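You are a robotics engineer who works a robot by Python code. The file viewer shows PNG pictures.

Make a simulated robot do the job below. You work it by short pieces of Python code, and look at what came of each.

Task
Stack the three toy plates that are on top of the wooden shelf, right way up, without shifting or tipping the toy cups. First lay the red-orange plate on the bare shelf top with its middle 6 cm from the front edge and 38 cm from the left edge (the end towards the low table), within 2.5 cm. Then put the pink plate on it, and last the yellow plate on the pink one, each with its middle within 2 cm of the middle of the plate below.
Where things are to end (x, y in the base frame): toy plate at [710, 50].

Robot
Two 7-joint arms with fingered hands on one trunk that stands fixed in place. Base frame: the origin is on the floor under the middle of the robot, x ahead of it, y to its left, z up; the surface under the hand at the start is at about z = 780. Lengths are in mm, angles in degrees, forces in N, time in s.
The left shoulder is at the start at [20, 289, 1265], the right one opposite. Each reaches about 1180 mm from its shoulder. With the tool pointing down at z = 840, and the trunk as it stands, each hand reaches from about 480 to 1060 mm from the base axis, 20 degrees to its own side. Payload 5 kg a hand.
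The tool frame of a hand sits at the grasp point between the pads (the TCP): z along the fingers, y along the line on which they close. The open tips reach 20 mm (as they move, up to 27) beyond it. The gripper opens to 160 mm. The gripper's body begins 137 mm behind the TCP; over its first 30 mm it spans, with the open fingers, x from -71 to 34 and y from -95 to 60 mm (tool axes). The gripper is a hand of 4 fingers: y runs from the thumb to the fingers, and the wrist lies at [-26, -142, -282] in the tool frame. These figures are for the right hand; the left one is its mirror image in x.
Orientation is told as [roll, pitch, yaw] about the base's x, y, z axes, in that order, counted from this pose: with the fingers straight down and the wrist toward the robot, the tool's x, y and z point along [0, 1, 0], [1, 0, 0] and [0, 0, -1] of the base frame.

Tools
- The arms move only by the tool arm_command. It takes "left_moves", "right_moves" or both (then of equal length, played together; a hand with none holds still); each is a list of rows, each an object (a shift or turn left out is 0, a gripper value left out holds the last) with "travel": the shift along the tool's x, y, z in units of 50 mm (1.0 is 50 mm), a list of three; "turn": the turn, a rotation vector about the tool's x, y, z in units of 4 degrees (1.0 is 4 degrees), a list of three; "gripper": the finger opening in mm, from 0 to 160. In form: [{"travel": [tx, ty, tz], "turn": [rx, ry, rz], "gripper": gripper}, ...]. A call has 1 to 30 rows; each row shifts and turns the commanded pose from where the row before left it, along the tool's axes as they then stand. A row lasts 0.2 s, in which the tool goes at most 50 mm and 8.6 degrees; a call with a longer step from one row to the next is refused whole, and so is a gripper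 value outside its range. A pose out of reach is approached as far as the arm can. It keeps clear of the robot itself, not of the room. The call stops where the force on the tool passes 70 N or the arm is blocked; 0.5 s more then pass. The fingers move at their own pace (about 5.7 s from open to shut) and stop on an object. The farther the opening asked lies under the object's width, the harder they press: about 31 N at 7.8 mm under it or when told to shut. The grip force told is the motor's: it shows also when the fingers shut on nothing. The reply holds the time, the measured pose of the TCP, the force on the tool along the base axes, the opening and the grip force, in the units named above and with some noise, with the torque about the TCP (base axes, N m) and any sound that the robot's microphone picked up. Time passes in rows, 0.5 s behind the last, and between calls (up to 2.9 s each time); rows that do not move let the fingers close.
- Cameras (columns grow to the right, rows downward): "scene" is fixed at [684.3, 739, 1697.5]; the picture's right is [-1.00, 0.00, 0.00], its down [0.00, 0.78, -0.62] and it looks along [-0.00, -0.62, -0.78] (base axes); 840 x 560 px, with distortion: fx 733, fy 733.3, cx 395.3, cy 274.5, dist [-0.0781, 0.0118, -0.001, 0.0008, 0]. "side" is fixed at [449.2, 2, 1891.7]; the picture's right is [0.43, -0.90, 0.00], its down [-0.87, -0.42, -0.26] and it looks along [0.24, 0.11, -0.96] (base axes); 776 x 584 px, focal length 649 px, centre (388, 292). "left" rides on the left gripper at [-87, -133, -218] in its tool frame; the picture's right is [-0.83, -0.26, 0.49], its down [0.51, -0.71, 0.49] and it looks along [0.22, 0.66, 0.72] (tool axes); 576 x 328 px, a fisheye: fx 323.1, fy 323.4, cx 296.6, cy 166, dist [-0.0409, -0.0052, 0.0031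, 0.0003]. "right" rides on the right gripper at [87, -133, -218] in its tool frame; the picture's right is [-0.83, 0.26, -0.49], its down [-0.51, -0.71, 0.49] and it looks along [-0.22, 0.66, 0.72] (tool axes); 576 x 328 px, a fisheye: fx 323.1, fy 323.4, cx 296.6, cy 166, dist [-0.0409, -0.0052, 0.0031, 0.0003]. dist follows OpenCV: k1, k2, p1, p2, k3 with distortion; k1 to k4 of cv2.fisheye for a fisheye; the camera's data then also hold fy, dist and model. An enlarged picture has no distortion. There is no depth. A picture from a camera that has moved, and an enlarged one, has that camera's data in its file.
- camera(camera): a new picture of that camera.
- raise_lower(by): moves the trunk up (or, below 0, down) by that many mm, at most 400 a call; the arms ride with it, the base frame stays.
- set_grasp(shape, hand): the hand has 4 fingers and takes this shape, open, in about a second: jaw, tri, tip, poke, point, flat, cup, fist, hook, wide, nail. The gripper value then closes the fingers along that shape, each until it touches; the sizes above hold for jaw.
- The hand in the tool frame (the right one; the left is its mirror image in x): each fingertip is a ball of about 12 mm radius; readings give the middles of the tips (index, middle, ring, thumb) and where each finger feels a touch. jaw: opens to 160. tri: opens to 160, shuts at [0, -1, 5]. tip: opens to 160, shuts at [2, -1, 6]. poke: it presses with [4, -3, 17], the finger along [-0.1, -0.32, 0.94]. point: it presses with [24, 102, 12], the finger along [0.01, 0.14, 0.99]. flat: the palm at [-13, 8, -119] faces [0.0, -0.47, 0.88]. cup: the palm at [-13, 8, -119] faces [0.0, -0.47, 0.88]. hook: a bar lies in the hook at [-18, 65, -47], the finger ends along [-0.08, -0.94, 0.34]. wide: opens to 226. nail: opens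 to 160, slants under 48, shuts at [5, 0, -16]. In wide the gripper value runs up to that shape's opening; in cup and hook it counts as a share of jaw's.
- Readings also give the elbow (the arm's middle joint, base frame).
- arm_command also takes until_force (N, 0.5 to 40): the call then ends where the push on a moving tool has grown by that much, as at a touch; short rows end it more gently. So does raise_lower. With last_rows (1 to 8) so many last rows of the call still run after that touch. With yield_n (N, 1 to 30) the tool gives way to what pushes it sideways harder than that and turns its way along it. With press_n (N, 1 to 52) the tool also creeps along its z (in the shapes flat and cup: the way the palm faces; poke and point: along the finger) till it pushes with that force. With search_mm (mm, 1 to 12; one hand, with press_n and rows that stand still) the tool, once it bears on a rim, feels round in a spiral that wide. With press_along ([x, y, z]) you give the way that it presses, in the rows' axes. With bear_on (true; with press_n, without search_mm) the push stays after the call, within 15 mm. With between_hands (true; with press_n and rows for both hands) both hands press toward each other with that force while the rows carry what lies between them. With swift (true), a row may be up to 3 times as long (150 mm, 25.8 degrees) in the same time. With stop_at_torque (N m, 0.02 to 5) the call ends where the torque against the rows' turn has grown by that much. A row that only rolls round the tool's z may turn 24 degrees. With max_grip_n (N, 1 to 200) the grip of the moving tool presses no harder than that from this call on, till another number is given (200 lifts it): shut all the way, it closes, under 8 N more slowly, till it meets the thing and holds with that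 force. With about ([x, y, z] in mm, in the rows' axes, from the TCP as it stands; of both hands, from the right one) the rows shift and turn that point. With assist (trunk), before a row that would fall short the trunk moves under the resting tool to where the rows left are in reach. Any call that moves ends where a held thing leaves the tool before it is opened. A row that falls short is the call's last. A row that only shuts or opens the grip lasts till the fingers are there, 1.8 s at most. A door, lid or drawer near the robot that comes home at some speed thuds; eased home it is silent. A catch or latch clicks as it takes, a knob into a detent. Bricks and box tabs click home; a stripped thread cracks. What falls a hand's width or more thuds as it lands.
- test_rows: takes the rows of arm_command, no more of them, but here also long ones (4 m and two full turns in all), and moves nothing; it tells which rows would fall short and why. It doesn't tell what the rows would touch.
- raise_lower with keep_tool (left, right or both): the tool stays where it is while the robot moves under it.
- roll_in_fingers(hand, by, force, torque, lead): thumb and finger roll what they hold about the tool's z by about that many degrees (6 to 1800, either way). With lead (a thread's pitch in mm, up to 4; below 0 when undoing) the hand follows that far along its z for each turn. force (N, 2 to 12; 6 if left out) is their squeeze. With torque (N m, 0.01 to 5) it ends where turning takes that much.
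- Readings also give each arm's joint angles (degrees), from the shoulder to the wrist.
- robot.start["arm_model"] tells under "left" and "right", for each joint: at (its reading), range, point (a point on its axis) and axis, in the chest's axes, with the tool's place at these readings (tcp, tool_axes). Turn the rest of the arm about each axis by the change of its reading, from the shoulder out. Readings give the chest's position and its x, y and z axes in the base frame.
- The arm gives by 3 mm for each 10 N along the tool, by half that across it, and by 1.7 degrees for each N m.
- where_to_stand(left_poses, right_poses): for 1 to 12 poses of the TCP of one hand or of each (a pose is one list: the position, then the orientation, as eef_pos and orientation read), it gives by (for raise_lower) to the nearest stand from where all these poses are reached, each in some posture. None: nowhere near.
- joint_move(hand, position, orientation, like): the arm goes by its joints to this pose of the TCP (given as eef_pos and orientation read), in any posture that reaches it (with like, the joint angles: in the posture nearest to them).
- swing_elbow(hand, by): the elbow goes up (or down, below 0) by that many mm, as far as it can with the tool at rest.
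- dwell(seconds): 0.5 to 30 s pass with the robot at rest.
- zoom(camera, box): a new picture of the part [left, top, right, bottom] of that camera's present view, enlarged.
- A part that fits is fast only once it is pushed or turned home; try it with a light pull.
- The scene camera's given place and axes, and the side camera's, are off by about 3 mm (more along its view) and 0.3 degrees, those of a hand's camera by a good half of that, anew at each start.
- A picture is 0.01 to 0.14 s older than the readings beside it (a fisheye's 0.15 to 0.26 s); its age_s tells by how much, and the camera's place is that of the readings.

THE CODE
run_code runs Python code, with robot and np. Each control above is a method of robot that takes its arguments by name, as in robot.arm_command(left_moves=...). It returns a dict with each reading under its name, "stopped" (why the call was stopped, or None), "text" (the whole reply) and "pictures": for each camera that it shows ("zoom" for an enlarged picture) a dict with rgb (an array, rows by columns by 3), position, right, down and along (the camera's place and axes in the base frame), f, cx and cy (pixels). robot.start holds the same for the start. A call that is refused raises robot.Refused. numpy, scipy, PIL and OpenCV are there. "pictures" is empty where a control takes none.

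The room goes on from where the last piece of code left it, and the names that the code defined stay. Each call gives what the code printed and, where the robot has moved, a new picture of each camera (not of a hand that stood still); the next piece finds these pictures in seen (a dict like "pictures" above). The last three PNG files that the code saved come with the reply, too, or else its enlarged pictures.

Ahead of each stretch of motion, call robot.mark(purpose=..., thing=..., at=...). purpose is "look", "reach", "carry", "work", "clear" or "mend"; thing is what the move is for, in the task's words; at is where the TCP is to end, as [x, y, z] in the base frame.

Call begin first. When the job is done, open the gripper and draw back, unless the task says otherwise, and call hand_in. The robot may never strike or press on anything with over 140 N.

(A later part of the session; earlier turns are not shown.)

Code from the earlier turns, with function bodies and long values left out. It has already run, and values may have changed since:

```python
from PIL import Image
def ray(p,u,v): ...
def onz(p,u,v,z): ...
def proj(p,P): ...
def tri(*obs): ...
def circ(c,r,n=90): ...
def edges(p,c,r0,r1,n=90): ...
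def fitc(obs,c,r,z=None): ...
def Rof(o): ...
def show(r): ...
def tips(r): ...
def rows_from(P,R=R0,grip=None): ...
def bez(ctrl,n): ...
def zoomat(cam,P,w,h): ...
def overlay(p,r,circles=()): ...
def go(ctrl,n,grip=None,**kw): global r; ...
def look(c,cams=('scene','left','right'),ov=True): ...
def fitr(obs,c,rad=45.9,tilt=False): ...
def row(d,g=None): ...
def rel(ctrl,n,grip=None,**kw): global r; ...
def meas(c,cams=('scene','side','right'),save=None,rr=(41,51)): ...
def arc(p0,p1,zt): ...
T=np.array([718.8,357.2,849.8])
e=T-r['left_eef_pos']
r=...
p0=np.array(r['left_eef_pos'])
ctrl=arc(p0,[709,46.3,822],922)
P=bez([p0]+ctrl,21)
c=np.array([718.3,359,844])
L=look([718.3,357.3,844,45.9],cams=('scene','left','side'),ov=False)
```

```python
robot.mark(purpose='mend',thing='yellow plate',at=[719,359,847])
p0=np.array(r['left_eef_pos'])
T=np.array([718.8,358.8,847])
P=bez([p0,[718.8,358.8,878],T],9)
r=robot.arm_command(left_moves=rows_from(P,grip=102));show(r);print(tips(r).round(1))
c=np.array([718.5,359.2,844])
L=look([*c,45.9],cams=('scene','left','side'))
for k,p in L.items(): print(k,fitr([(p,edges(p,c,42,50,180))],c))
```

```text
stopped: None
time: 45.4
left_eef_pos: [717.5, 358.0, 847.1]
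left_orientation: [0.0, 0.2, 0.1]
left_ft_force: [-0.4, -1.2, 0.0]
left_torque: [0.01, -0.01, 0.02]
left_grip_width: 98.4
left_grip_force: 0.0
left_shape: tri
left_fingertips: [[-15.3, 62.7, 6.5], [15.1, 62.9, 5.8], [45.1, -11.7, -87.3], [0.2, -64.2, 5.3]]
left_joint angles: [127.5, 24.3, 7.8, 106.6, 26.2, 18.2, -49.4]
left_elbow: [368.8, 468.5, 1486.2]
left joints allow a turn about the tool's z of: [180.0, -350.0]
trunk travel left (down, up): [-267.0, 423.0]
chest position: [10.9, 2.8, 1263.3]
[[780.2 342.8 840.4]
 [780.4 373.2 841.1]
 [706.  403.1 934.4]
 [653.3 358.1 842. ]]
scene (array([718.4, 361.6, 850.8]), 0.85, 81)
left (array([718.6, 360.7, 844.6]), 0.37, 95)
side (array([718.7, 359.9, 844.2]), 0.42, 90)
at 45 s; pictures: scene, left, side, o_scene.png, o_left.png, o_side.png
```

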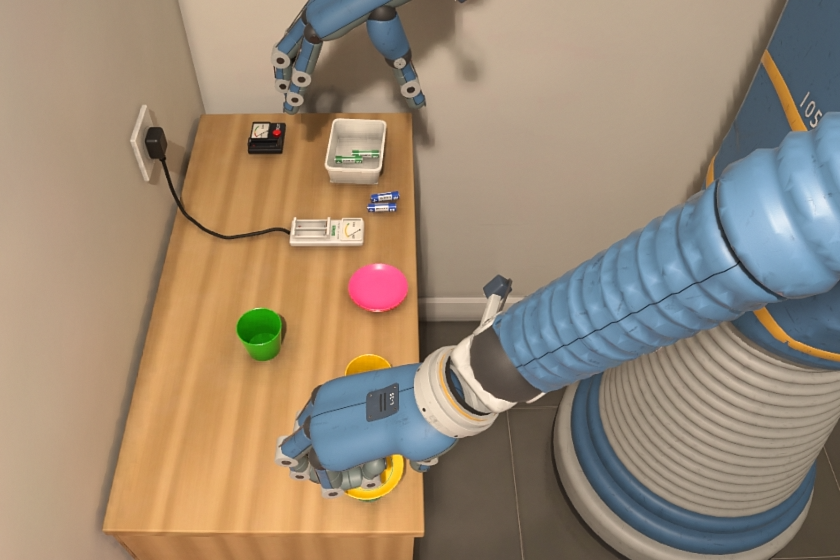

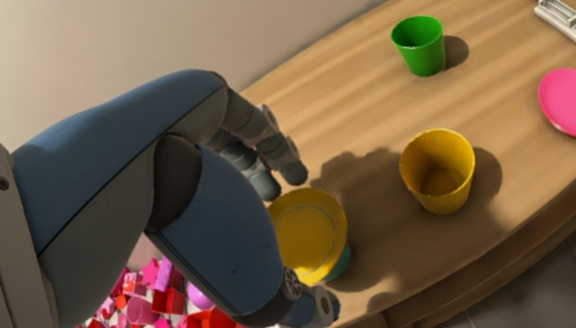

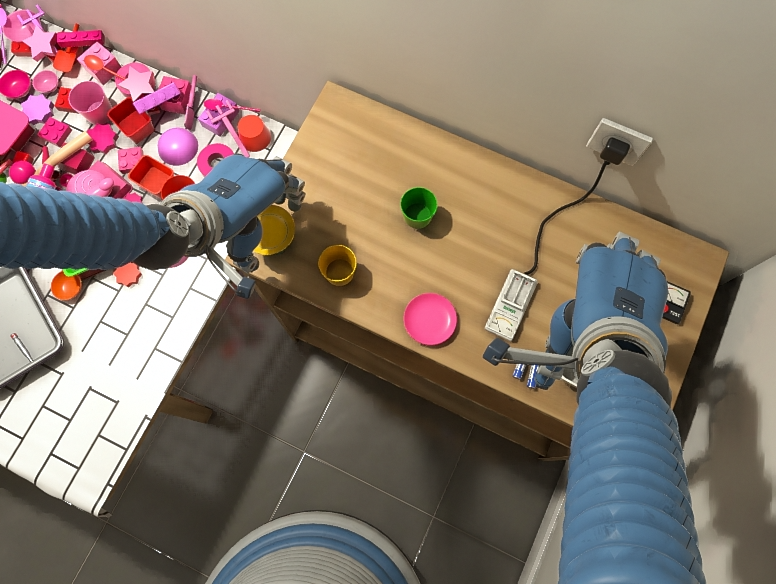

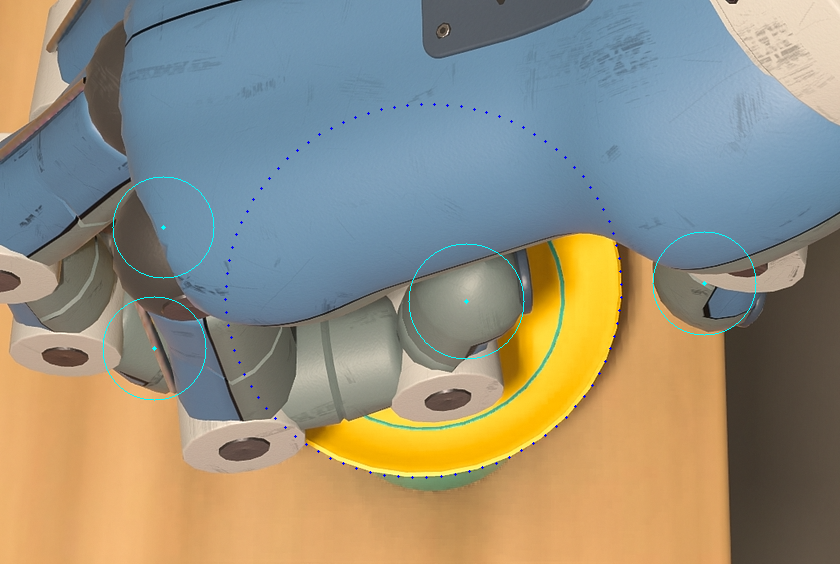

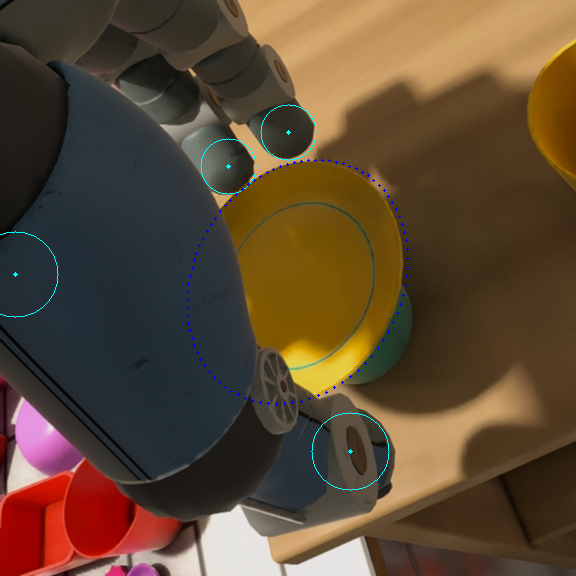

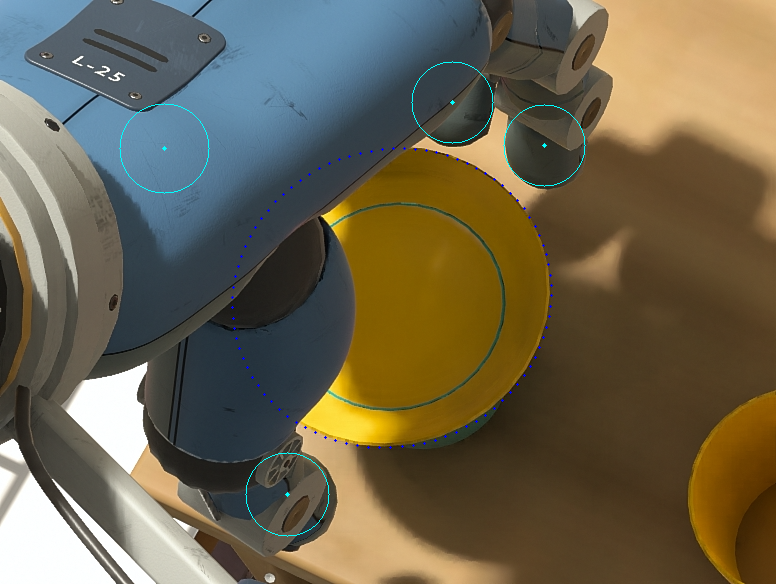

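```python
r=robot.arm_command(left_moves=[row([1.3,1.0,0]),row([0,0,0],78)],max_grip_n=4.5);show(r);print(tips(r).round(1))
L=look([*c,45.9],cams=('scene','left'),ov=False)
```

```text
stopped: None
time: 46.8
left_eef_pos: [719.5, 359.4, 845.7]
left_orientation: [0.0, 0.1, 0.1]
left_ft_force: [-0.5, -0.2, 0.8]
left_torque: [0.02, 0.04, 0.0]
left_grip_width: 80.5
left_grip_force: 4.5
left_shape: tri
left_fingertips: [[-16.4, 51.5, 6.3], [14.6, 51.9, 6.9], [45.2, -10.8, -94.2], [0.2, -55.7, 5.1]]
left_touch: [[-10.8, 41.1, 3.7], [13.1, 42.3, 4.0], -, [2.9, -44.9, 4.8]]
left_joint angles: [127.4, 24.3, 7.8, 106.4, 26.2, 18.0, -49.4]
left_elbow: [368.8, 468.5, 1486.2]
left joints allow a turn about the tool's z of: [180.0, -350.0]
trunk travel left (down, up): [-267.0, 423.0]
chest position: [10.9, 2.9, 1263.3]
[[771.  343.1 839.3]
 [771.4 374.1 838.7]
 [708.8 404.6 939.9]
 [663.8 359.5 840.7]]
at 47 s; pictures: scene, left, side, o_scene.png, o_left.png
```

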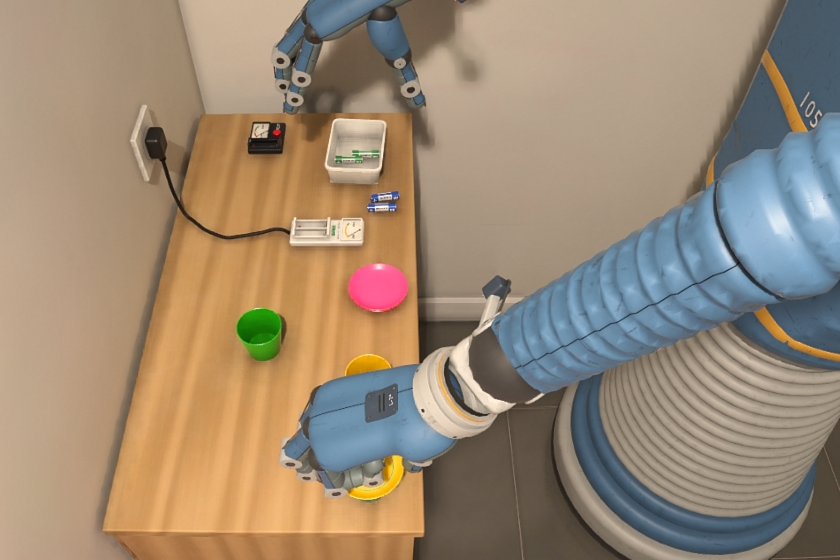

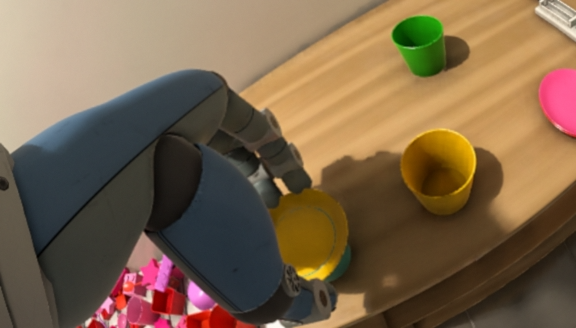

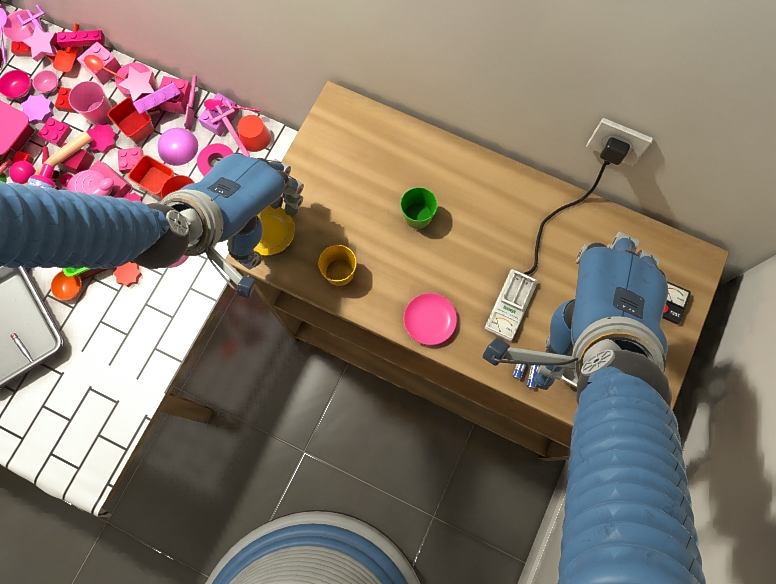

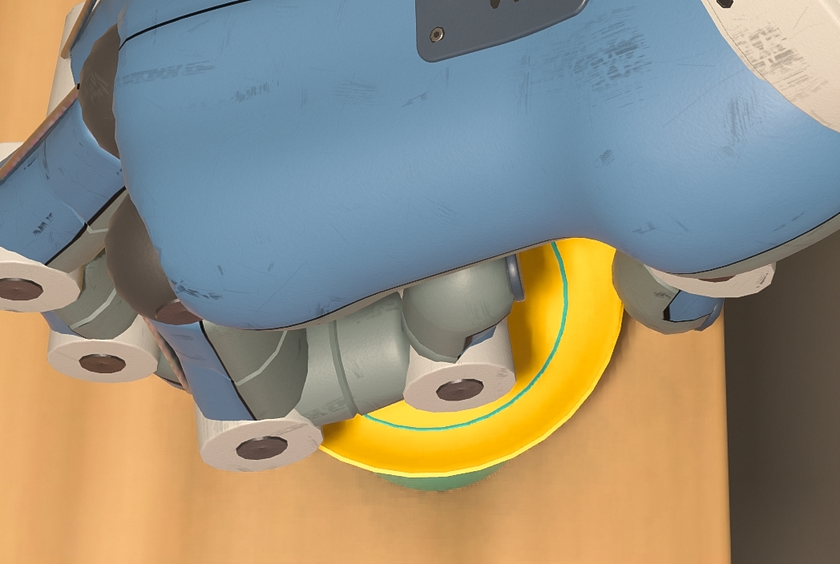

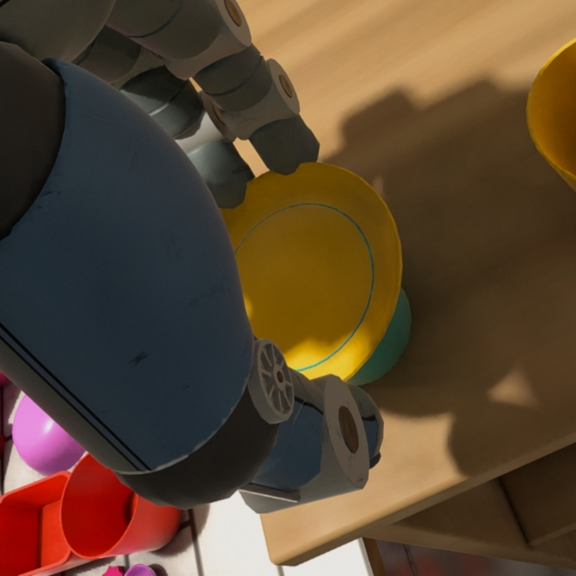

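```python
robot.mark(purpose='carry',thing='yellow plate',at=[709,46,802])
rel([[0,0,28]],6)
tt=r.get('left_touch');print(tt)
ok=r['stopped'] is None and r['left_grip_force']>3
try: ok=ok and all(1<tt[i][2]<7 for i in (0,1,3))
except Exception as e: print(e);ok=False
if ok:
    p0=np.array(r['left_eef_pos'])
    ctrl=[[p0[0],p0[1]-40,905],[712,150,915],[709,46.3,915],[709,46.3,870],[709,46.3,818]]
    P=bez([p0]+ctrl,20)
    assert all(p[2]>880 for p in P if 140<p[1]<320)
    go(ctrl,20)
L=look(list(np.array(r['left_eef_pos'])-[0,0,12])+[45.9],cams=('scene','left'),ov=False)
```

```text
stopped: None
time: 48.4
left_eef_pos: [719.2, 360.2, 874.7]
left_orientation: [-0.1, 0.1, 0.1]
left_ft_force: [-0.4, -0.2, -0.1]
left_torque: [-0.05, -0.02, -0.02]
left_grip_width: 80.2
left_grip_force: 4.2
left_shape: tri
left_fingertips: [[-15.7, 50.1, 5.8], [14.8, 51.6, 6.3], [45.4, -9.1, -98.7], [0.2, -55.7, 5.1]]
left_touch: [[-10.7, 41.4, 3.5], [11.8, 42.0, 2.7], -, [4.3, -44.2, 5.4]]
left_joint angles: [131.1, 22.6, 5.9, 107.5, 27.8, 15.7, -49.0]
left_elbow: [356.8, 457.1, 1510.4]
left joints allow a turn about the tool's z of: [180.0, -350.0]
trunk travel left (down, up): [-267.0, 423.0]
chest position: [10.8, 2.7, 1263.3]
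[[769.3 344.6 868.8]
 [770.8 375.1 868.3]
 [710.2 405.8 973.3]
 [663.5 360.3 869.7]]
[[-10.7, 41.4, 3.5], [11.8, 42.0, 2.7], None, [4.3, -44.2, 5.4]]
stopped: None
time: 52.9
left_eef_pos: [709.1, 44.5, 821.5]
left_orientation: [0.0, 0.1, 0.1]
left_ft_force: [0.1, -0.3, 0.2]
left_torque: [0.01, 0.0, 0.01]
left_grip_width: 80.1
left_grip_force: 4.5
left_shape: tri
left_fingertips: [[-15.7, 50.1, 5.8], [14.8, 51.6, 6.3], [45.4, -9.1, -98.7], [0.2, -55.7, 5.1]]
left_touch: [[-10.7, 41.2, 3.7], [12.4, 42.8, 3.6], -, [2.8, -44.7, 4.7]]
left_joint angles: [122.6, -10.7, 19.0, 100.9, 52.7, 25.2, -40.8]
left_elbow: [407.2, 195.7, 1472.2]
left joints allow a turn about the tool's z of: [150.0, -60.0]
trunk travel left (down, up): [-267.0, 423.0]
chest position: [9.5, -0.6, 1263.4]
[[759.2  28.9 815.6]
 [760.7  59.4 815.1]
 [700.1  89.9 920.2]
 [653.4  44.6 816.5]]
at 53 s; pictures: scene, left, side, o_scene.png, o_left.png
```

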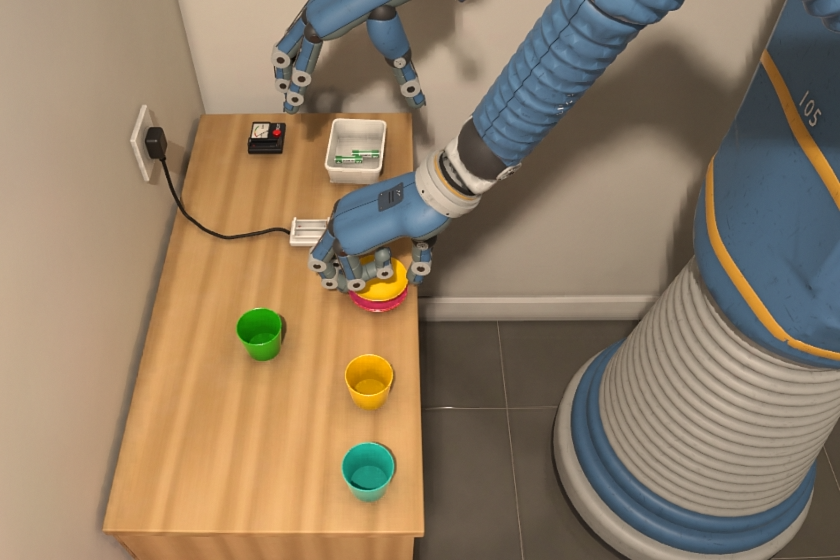

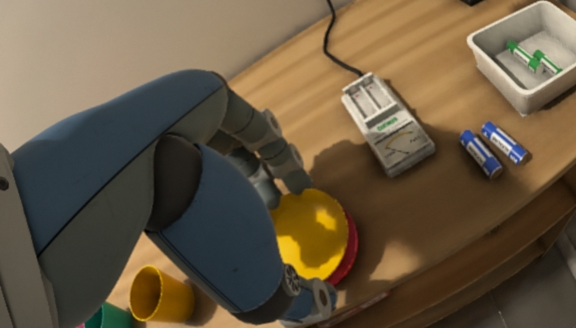

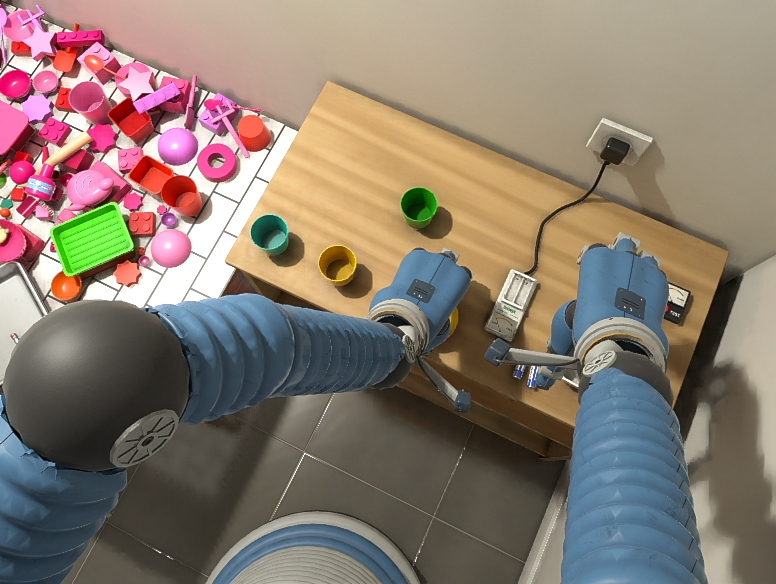

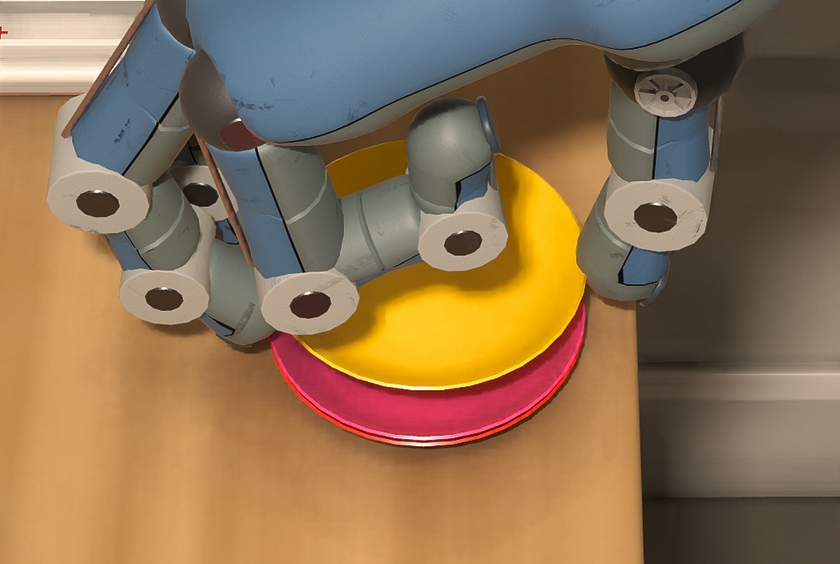

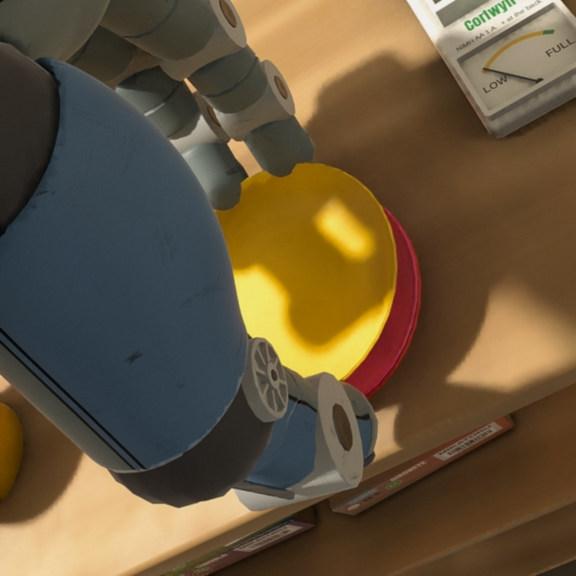

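```python
r=robot.arm_command(left_moves=[row([0.45,0.3,-3])]*3+[row([0,0,-1.5])]*3+[row([0,0,-1])]*6,until_force=1.5);show(r);print(tips(r).round(1))
L=look([708.5,46,805,45.9],cams=('scene','left'),ov=False)
```

```text
stopped: stopped in row 11 (left hand): the force on the tool changed by as much as was asked; the commanded pose now lies on the row's line, as far along as the tool got
time: 55.7
left_eef_pos: [711.0, 44.3, 802.9]
left_orientation: [0.1, 0.2, 0.1]
left_ft_force: [0.1, 0.6, 0.5]
left_torque: [0.02, 0.03, 0.02]
left_grip_width: 80.1
left_grip_force: 4.8
left_shape: tri
left_fingertips: [[-15.7, 50.1, 5.8], [14.8, 51.6, 6.3], [45.4, -9.1, -98.7], [0.2, -55.7, 5.1]]
left_touch: [[-11.4, 39.1, 4.6], [11.8, 40.6, 4.8], -, [2.9, -44.8, 6.8]]
left_joint angles: [120.4, -10.6, 18.9, 99.7, 51.3, 25.9, -40.1]
left_elbow: [414.0, 194.7, 1456.9]
left joints allow a turn about the tool's z of: [140.0, -70.0]
trunk travel left (down, up): [-266.0, 424.0]
chest position: [9.6, -0.7, 1263.4]
stopped in row 11 (left hand): the force on the tool changed by as much as was asked; the commanded pose now lies on the row's line, as far along as the tool got
[[761.1  28.7 796.9]
 [762.6  59.2 796.4]
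 [702.2  89.5 901.7]
 [655.3  44.4 798. ]]
at 56 s; pictures: scene, left, side, o_scene.png, o_left.png
```

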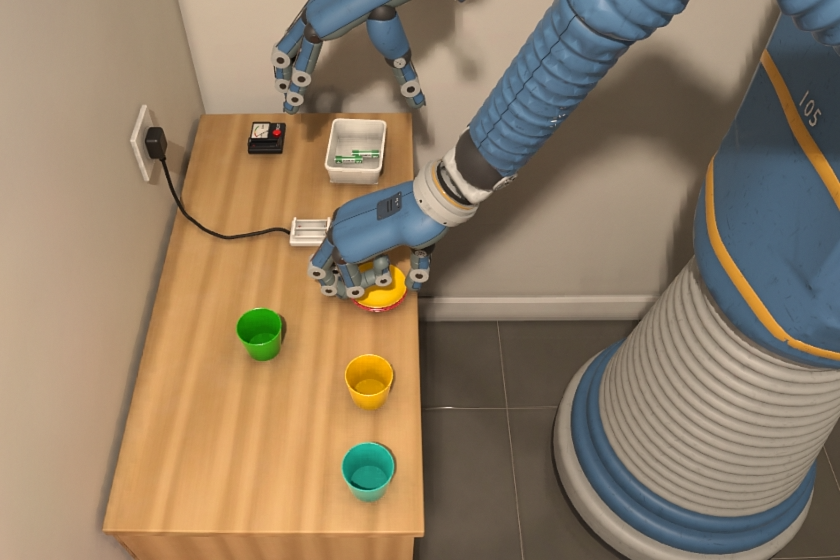

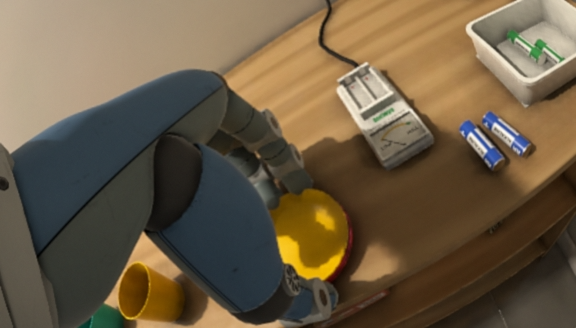

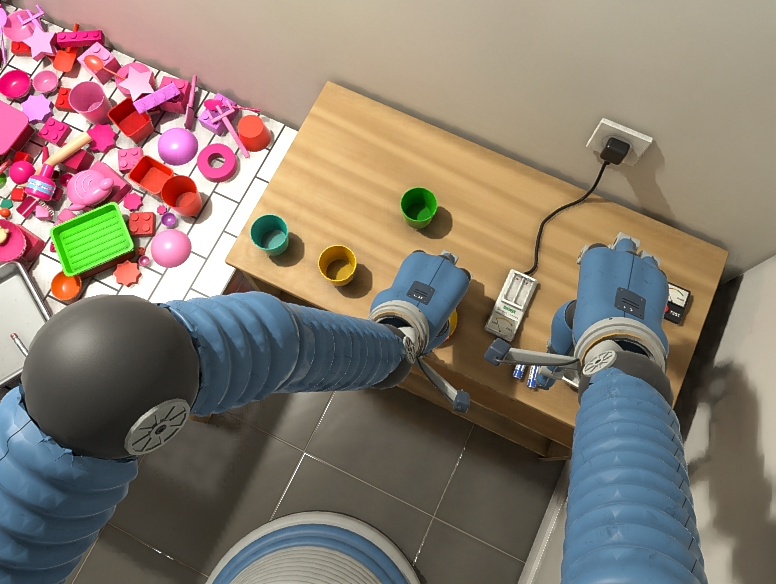

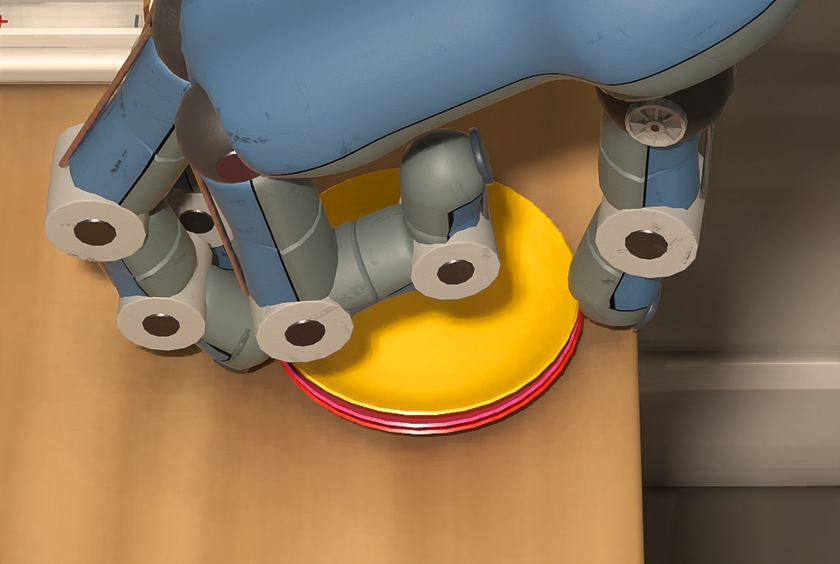

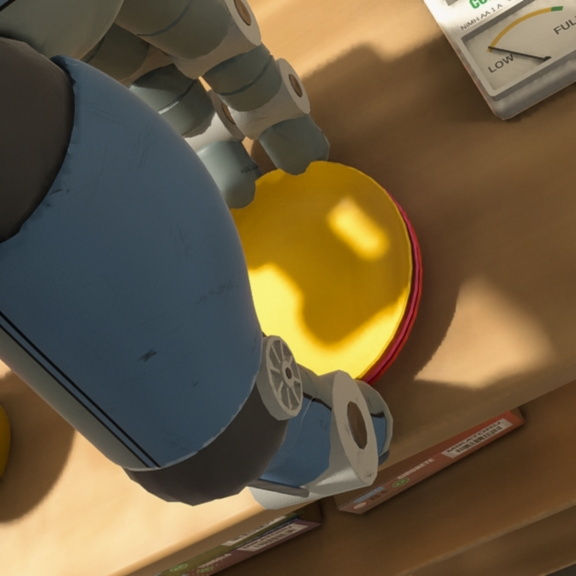

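```python
robot.mark(purpose='clear',thing='yellow plate',at=[640,260,1000])
r=robot.arm_command(left_moves=[row([0,0,0],108)]);show(r)
p0=np.array(r['left_eef_pos'])
go([[p0[0],p0[1],870],[p0[0],p0[1]+5,930],[640,260,1000]],12)
meas([708,46,797],cams=('scene','side','right','left'),save='m.png')
for n,c in {'green':[877.8,148.6,838],'orange':[718.7,227.9,838],'teal':[718,356.6,838]}.items():
    for cam in ['scene','side','left']:
        try:
            p=zoomat(cam,c,60,45);print(n,cam,fitc([(p,edges(p,np.array(c),27,38,180))],c,32,z=838))
        except Exception as e: print(n,cam,e)
```

```text
stopped: None
time: 57.7
left_eef_pos: [710.6, 46.7, 803.3]
left_orientation: [0.0, 0.1, 0.0]
left_ft_force: [0.8, 0.7, 0.3]
left_mean force: [0.19, 0.1, 0.21]
left_torque: [-0.01, 0.02, 0.02]
left_grip_width: 108.5
left_grip_force: 0.1
left_shape: tri
left_fingertips: [[-15.8, 65.7, 6.4], [15.0, 65.7, 5.9], [44.3, -11.0, -86.8], [-0.3, -67.3, 5.0]]
left_joint angles: [120.3, -10.1, 19.0, 100.0, 50.5, 26.3, -39.8]
left_elbow: [415.1, 196.3, 1455.6]
left joints allow a turn about the tool's z of: [140.0, -70.0]
trunk travel left (down, up): [-266.0, 424.0]
chest position: [9.6, -0.5, 1263.4]
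stopped: None
time: 61.2
left_eef_pos: [640.0, 260.9, 997.5]
left_orientation: [0.0, 0.1, 0.1]
left_ft_force: [0.3, -0.5, 0.7]
left_torque: [0.02, 0.05, 0.05]
left_grip_width: 108.6
left_grip_force: 0.1
left_shape: tri
left_fingertips: [[-15.8, 65.7, 6.4], [15.0, 65.7, 5.9], [44.3, -11.0, -86.8], [-0.3, -67.3, 5.0]]
left_joint angles: [149.8, 10.9, 7.3, 123.5, 45.2, 15.4, -51.4]
left_elbow: [273.3, 367.1, 1628.7]
left joints allow a turn about the tool's z of: [220.0, -30.0]
trunk travel left (down, up): [-266.0, 424.0]
chest position: [9.1, 1.1, 1263.9]
[[ 705.7  245.2  991. ]
 [ 705.7  276.   991.5]
 [ 629.1  305.2 1084.3]
 [ 572.7  260.5  992.6]]
scene (array([709.9,  55.6, 810.7]), 1.93, 23) (array([710.2,  44.7, 797. ,  46.4]), 1.89)
side (array([708.6,  45.2, 801.4]), 0.06, 180) (array([709.7,  45.4, 797. ,  46.1]), 0.06)
right (array([710.1,  49.2, 799. ]), 0.1, 180) (array([710.5,  49.7, 797. ,  46.1]), 0.1)
left (array([707.9,  45.2, 802.7]), 0.12, 167) (array([710.6,  43.4, 797. ,  46.5]), 0.12)
all (array([708.4,  45.1, 802.2]), 0.43, 352)
green scene (array([876.4, 146.7, 838. ,  31.9]), 0.34)
green side (array([875.6, 146.7, 838. ,  31.4]), 0.27)
green left (array([874.9, 146.7, 838. ,  31.4]), 0.25)
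orange scene (array([717.4, 226.8, 838. ,  31.8]), 0.24)
orange side (array([717.6, 226.3, 838. ,  31.5]), 0.26)
orange left (array([716.6, 226.1, 838. ,  31.5]), 0.23)
teal scene (array([716.5, 359.1, 838. ,  31.9]), 0.17)
teal side (array([717.9, 354.5, 838. ,  33.4]), 2.66)
teal left (array([715.6, 357.9, 838. ,  31.1]), 1.24)
at 61 s; pictures: scene, left, side
```

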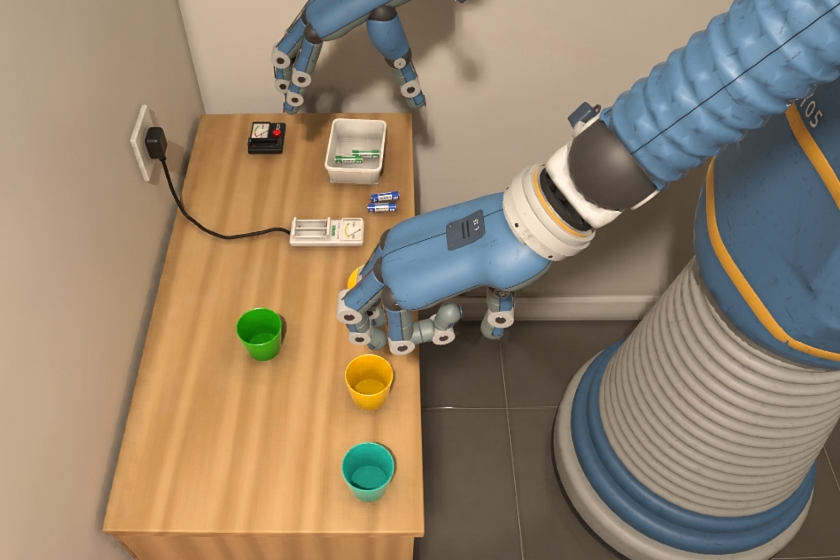

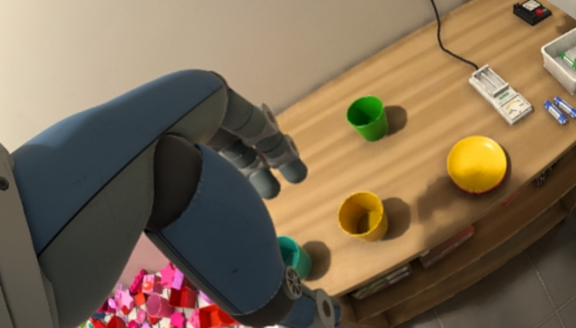

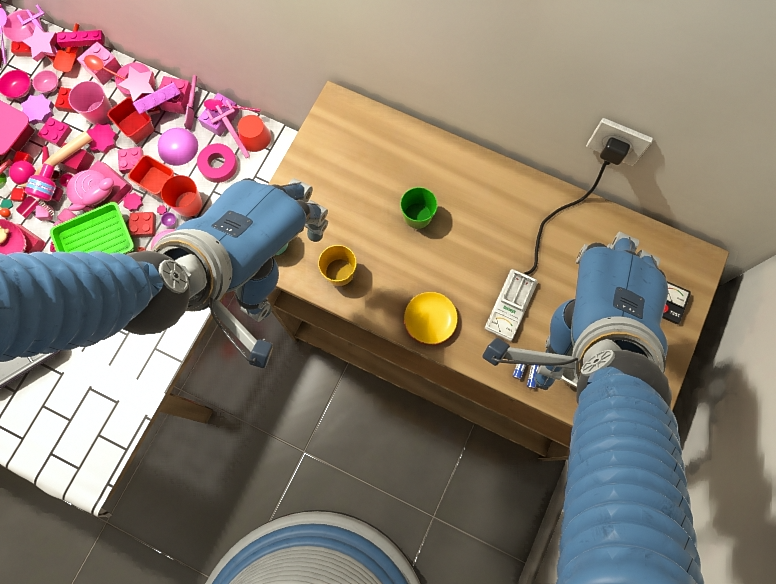

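```python
c=np.array([709,45.5,799.])
for cam in ['left','right','side']:
    p=zoomat(cam,c,45,40);Image.fromarray(p['rgb']).save(f'f_{cam}.png')
    print(cam,fitr([(p,edges(p,c,41,51,180))],c,tilt=True))
```

```text
left (array([ 7.07818e+02,  4.47880e+01,  8.02052e+02, -7.00000e-03,
       -1.00000e-02]), 0.06, 180)
right (array([ 7.10218e+02,  4.92710e+01,  7.98055e+02, -1.10000e-02,
       -1.30000e-02]), 0.07, 180)
side (array([ 7.09026e+02,  4.52420e+01,  7.99532e+02, -9.00000e-03,
       -8.00000e-03]), 0.05, 180)
at 61 s; pictures: f_left.png, f_right.png, f_side.png
```

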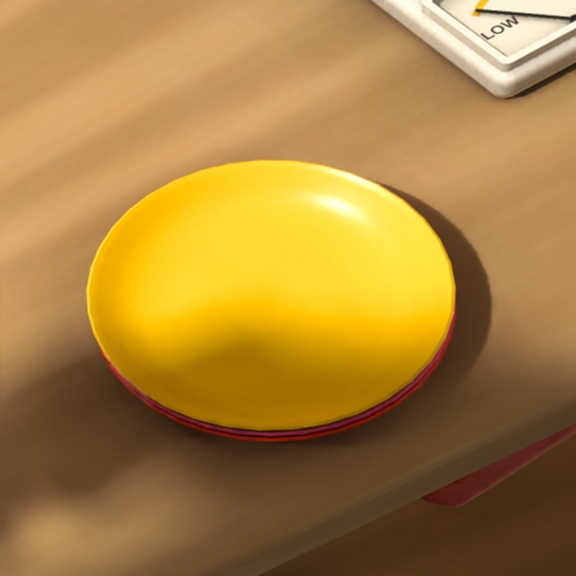

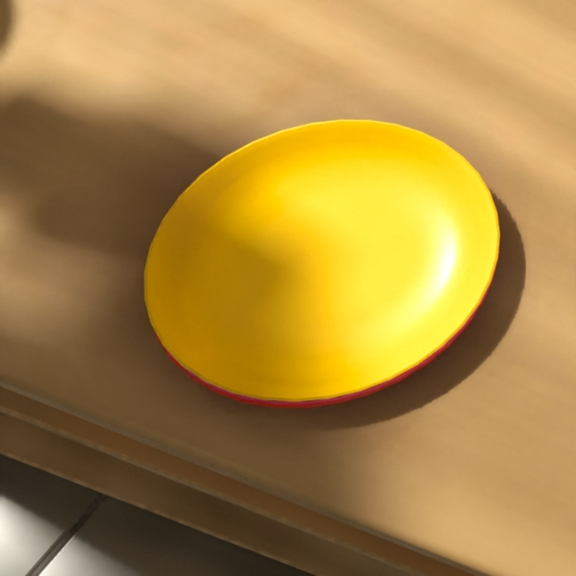

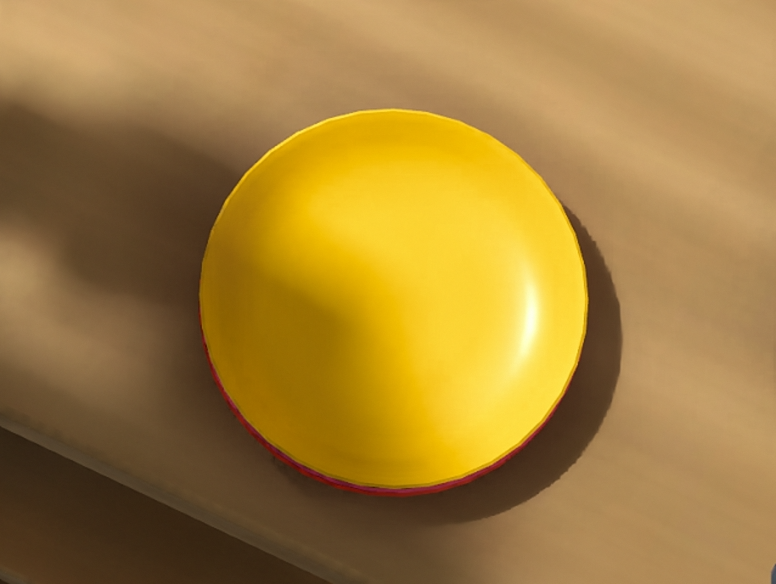

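Request:
hand_in()

```text
Handed in.
```

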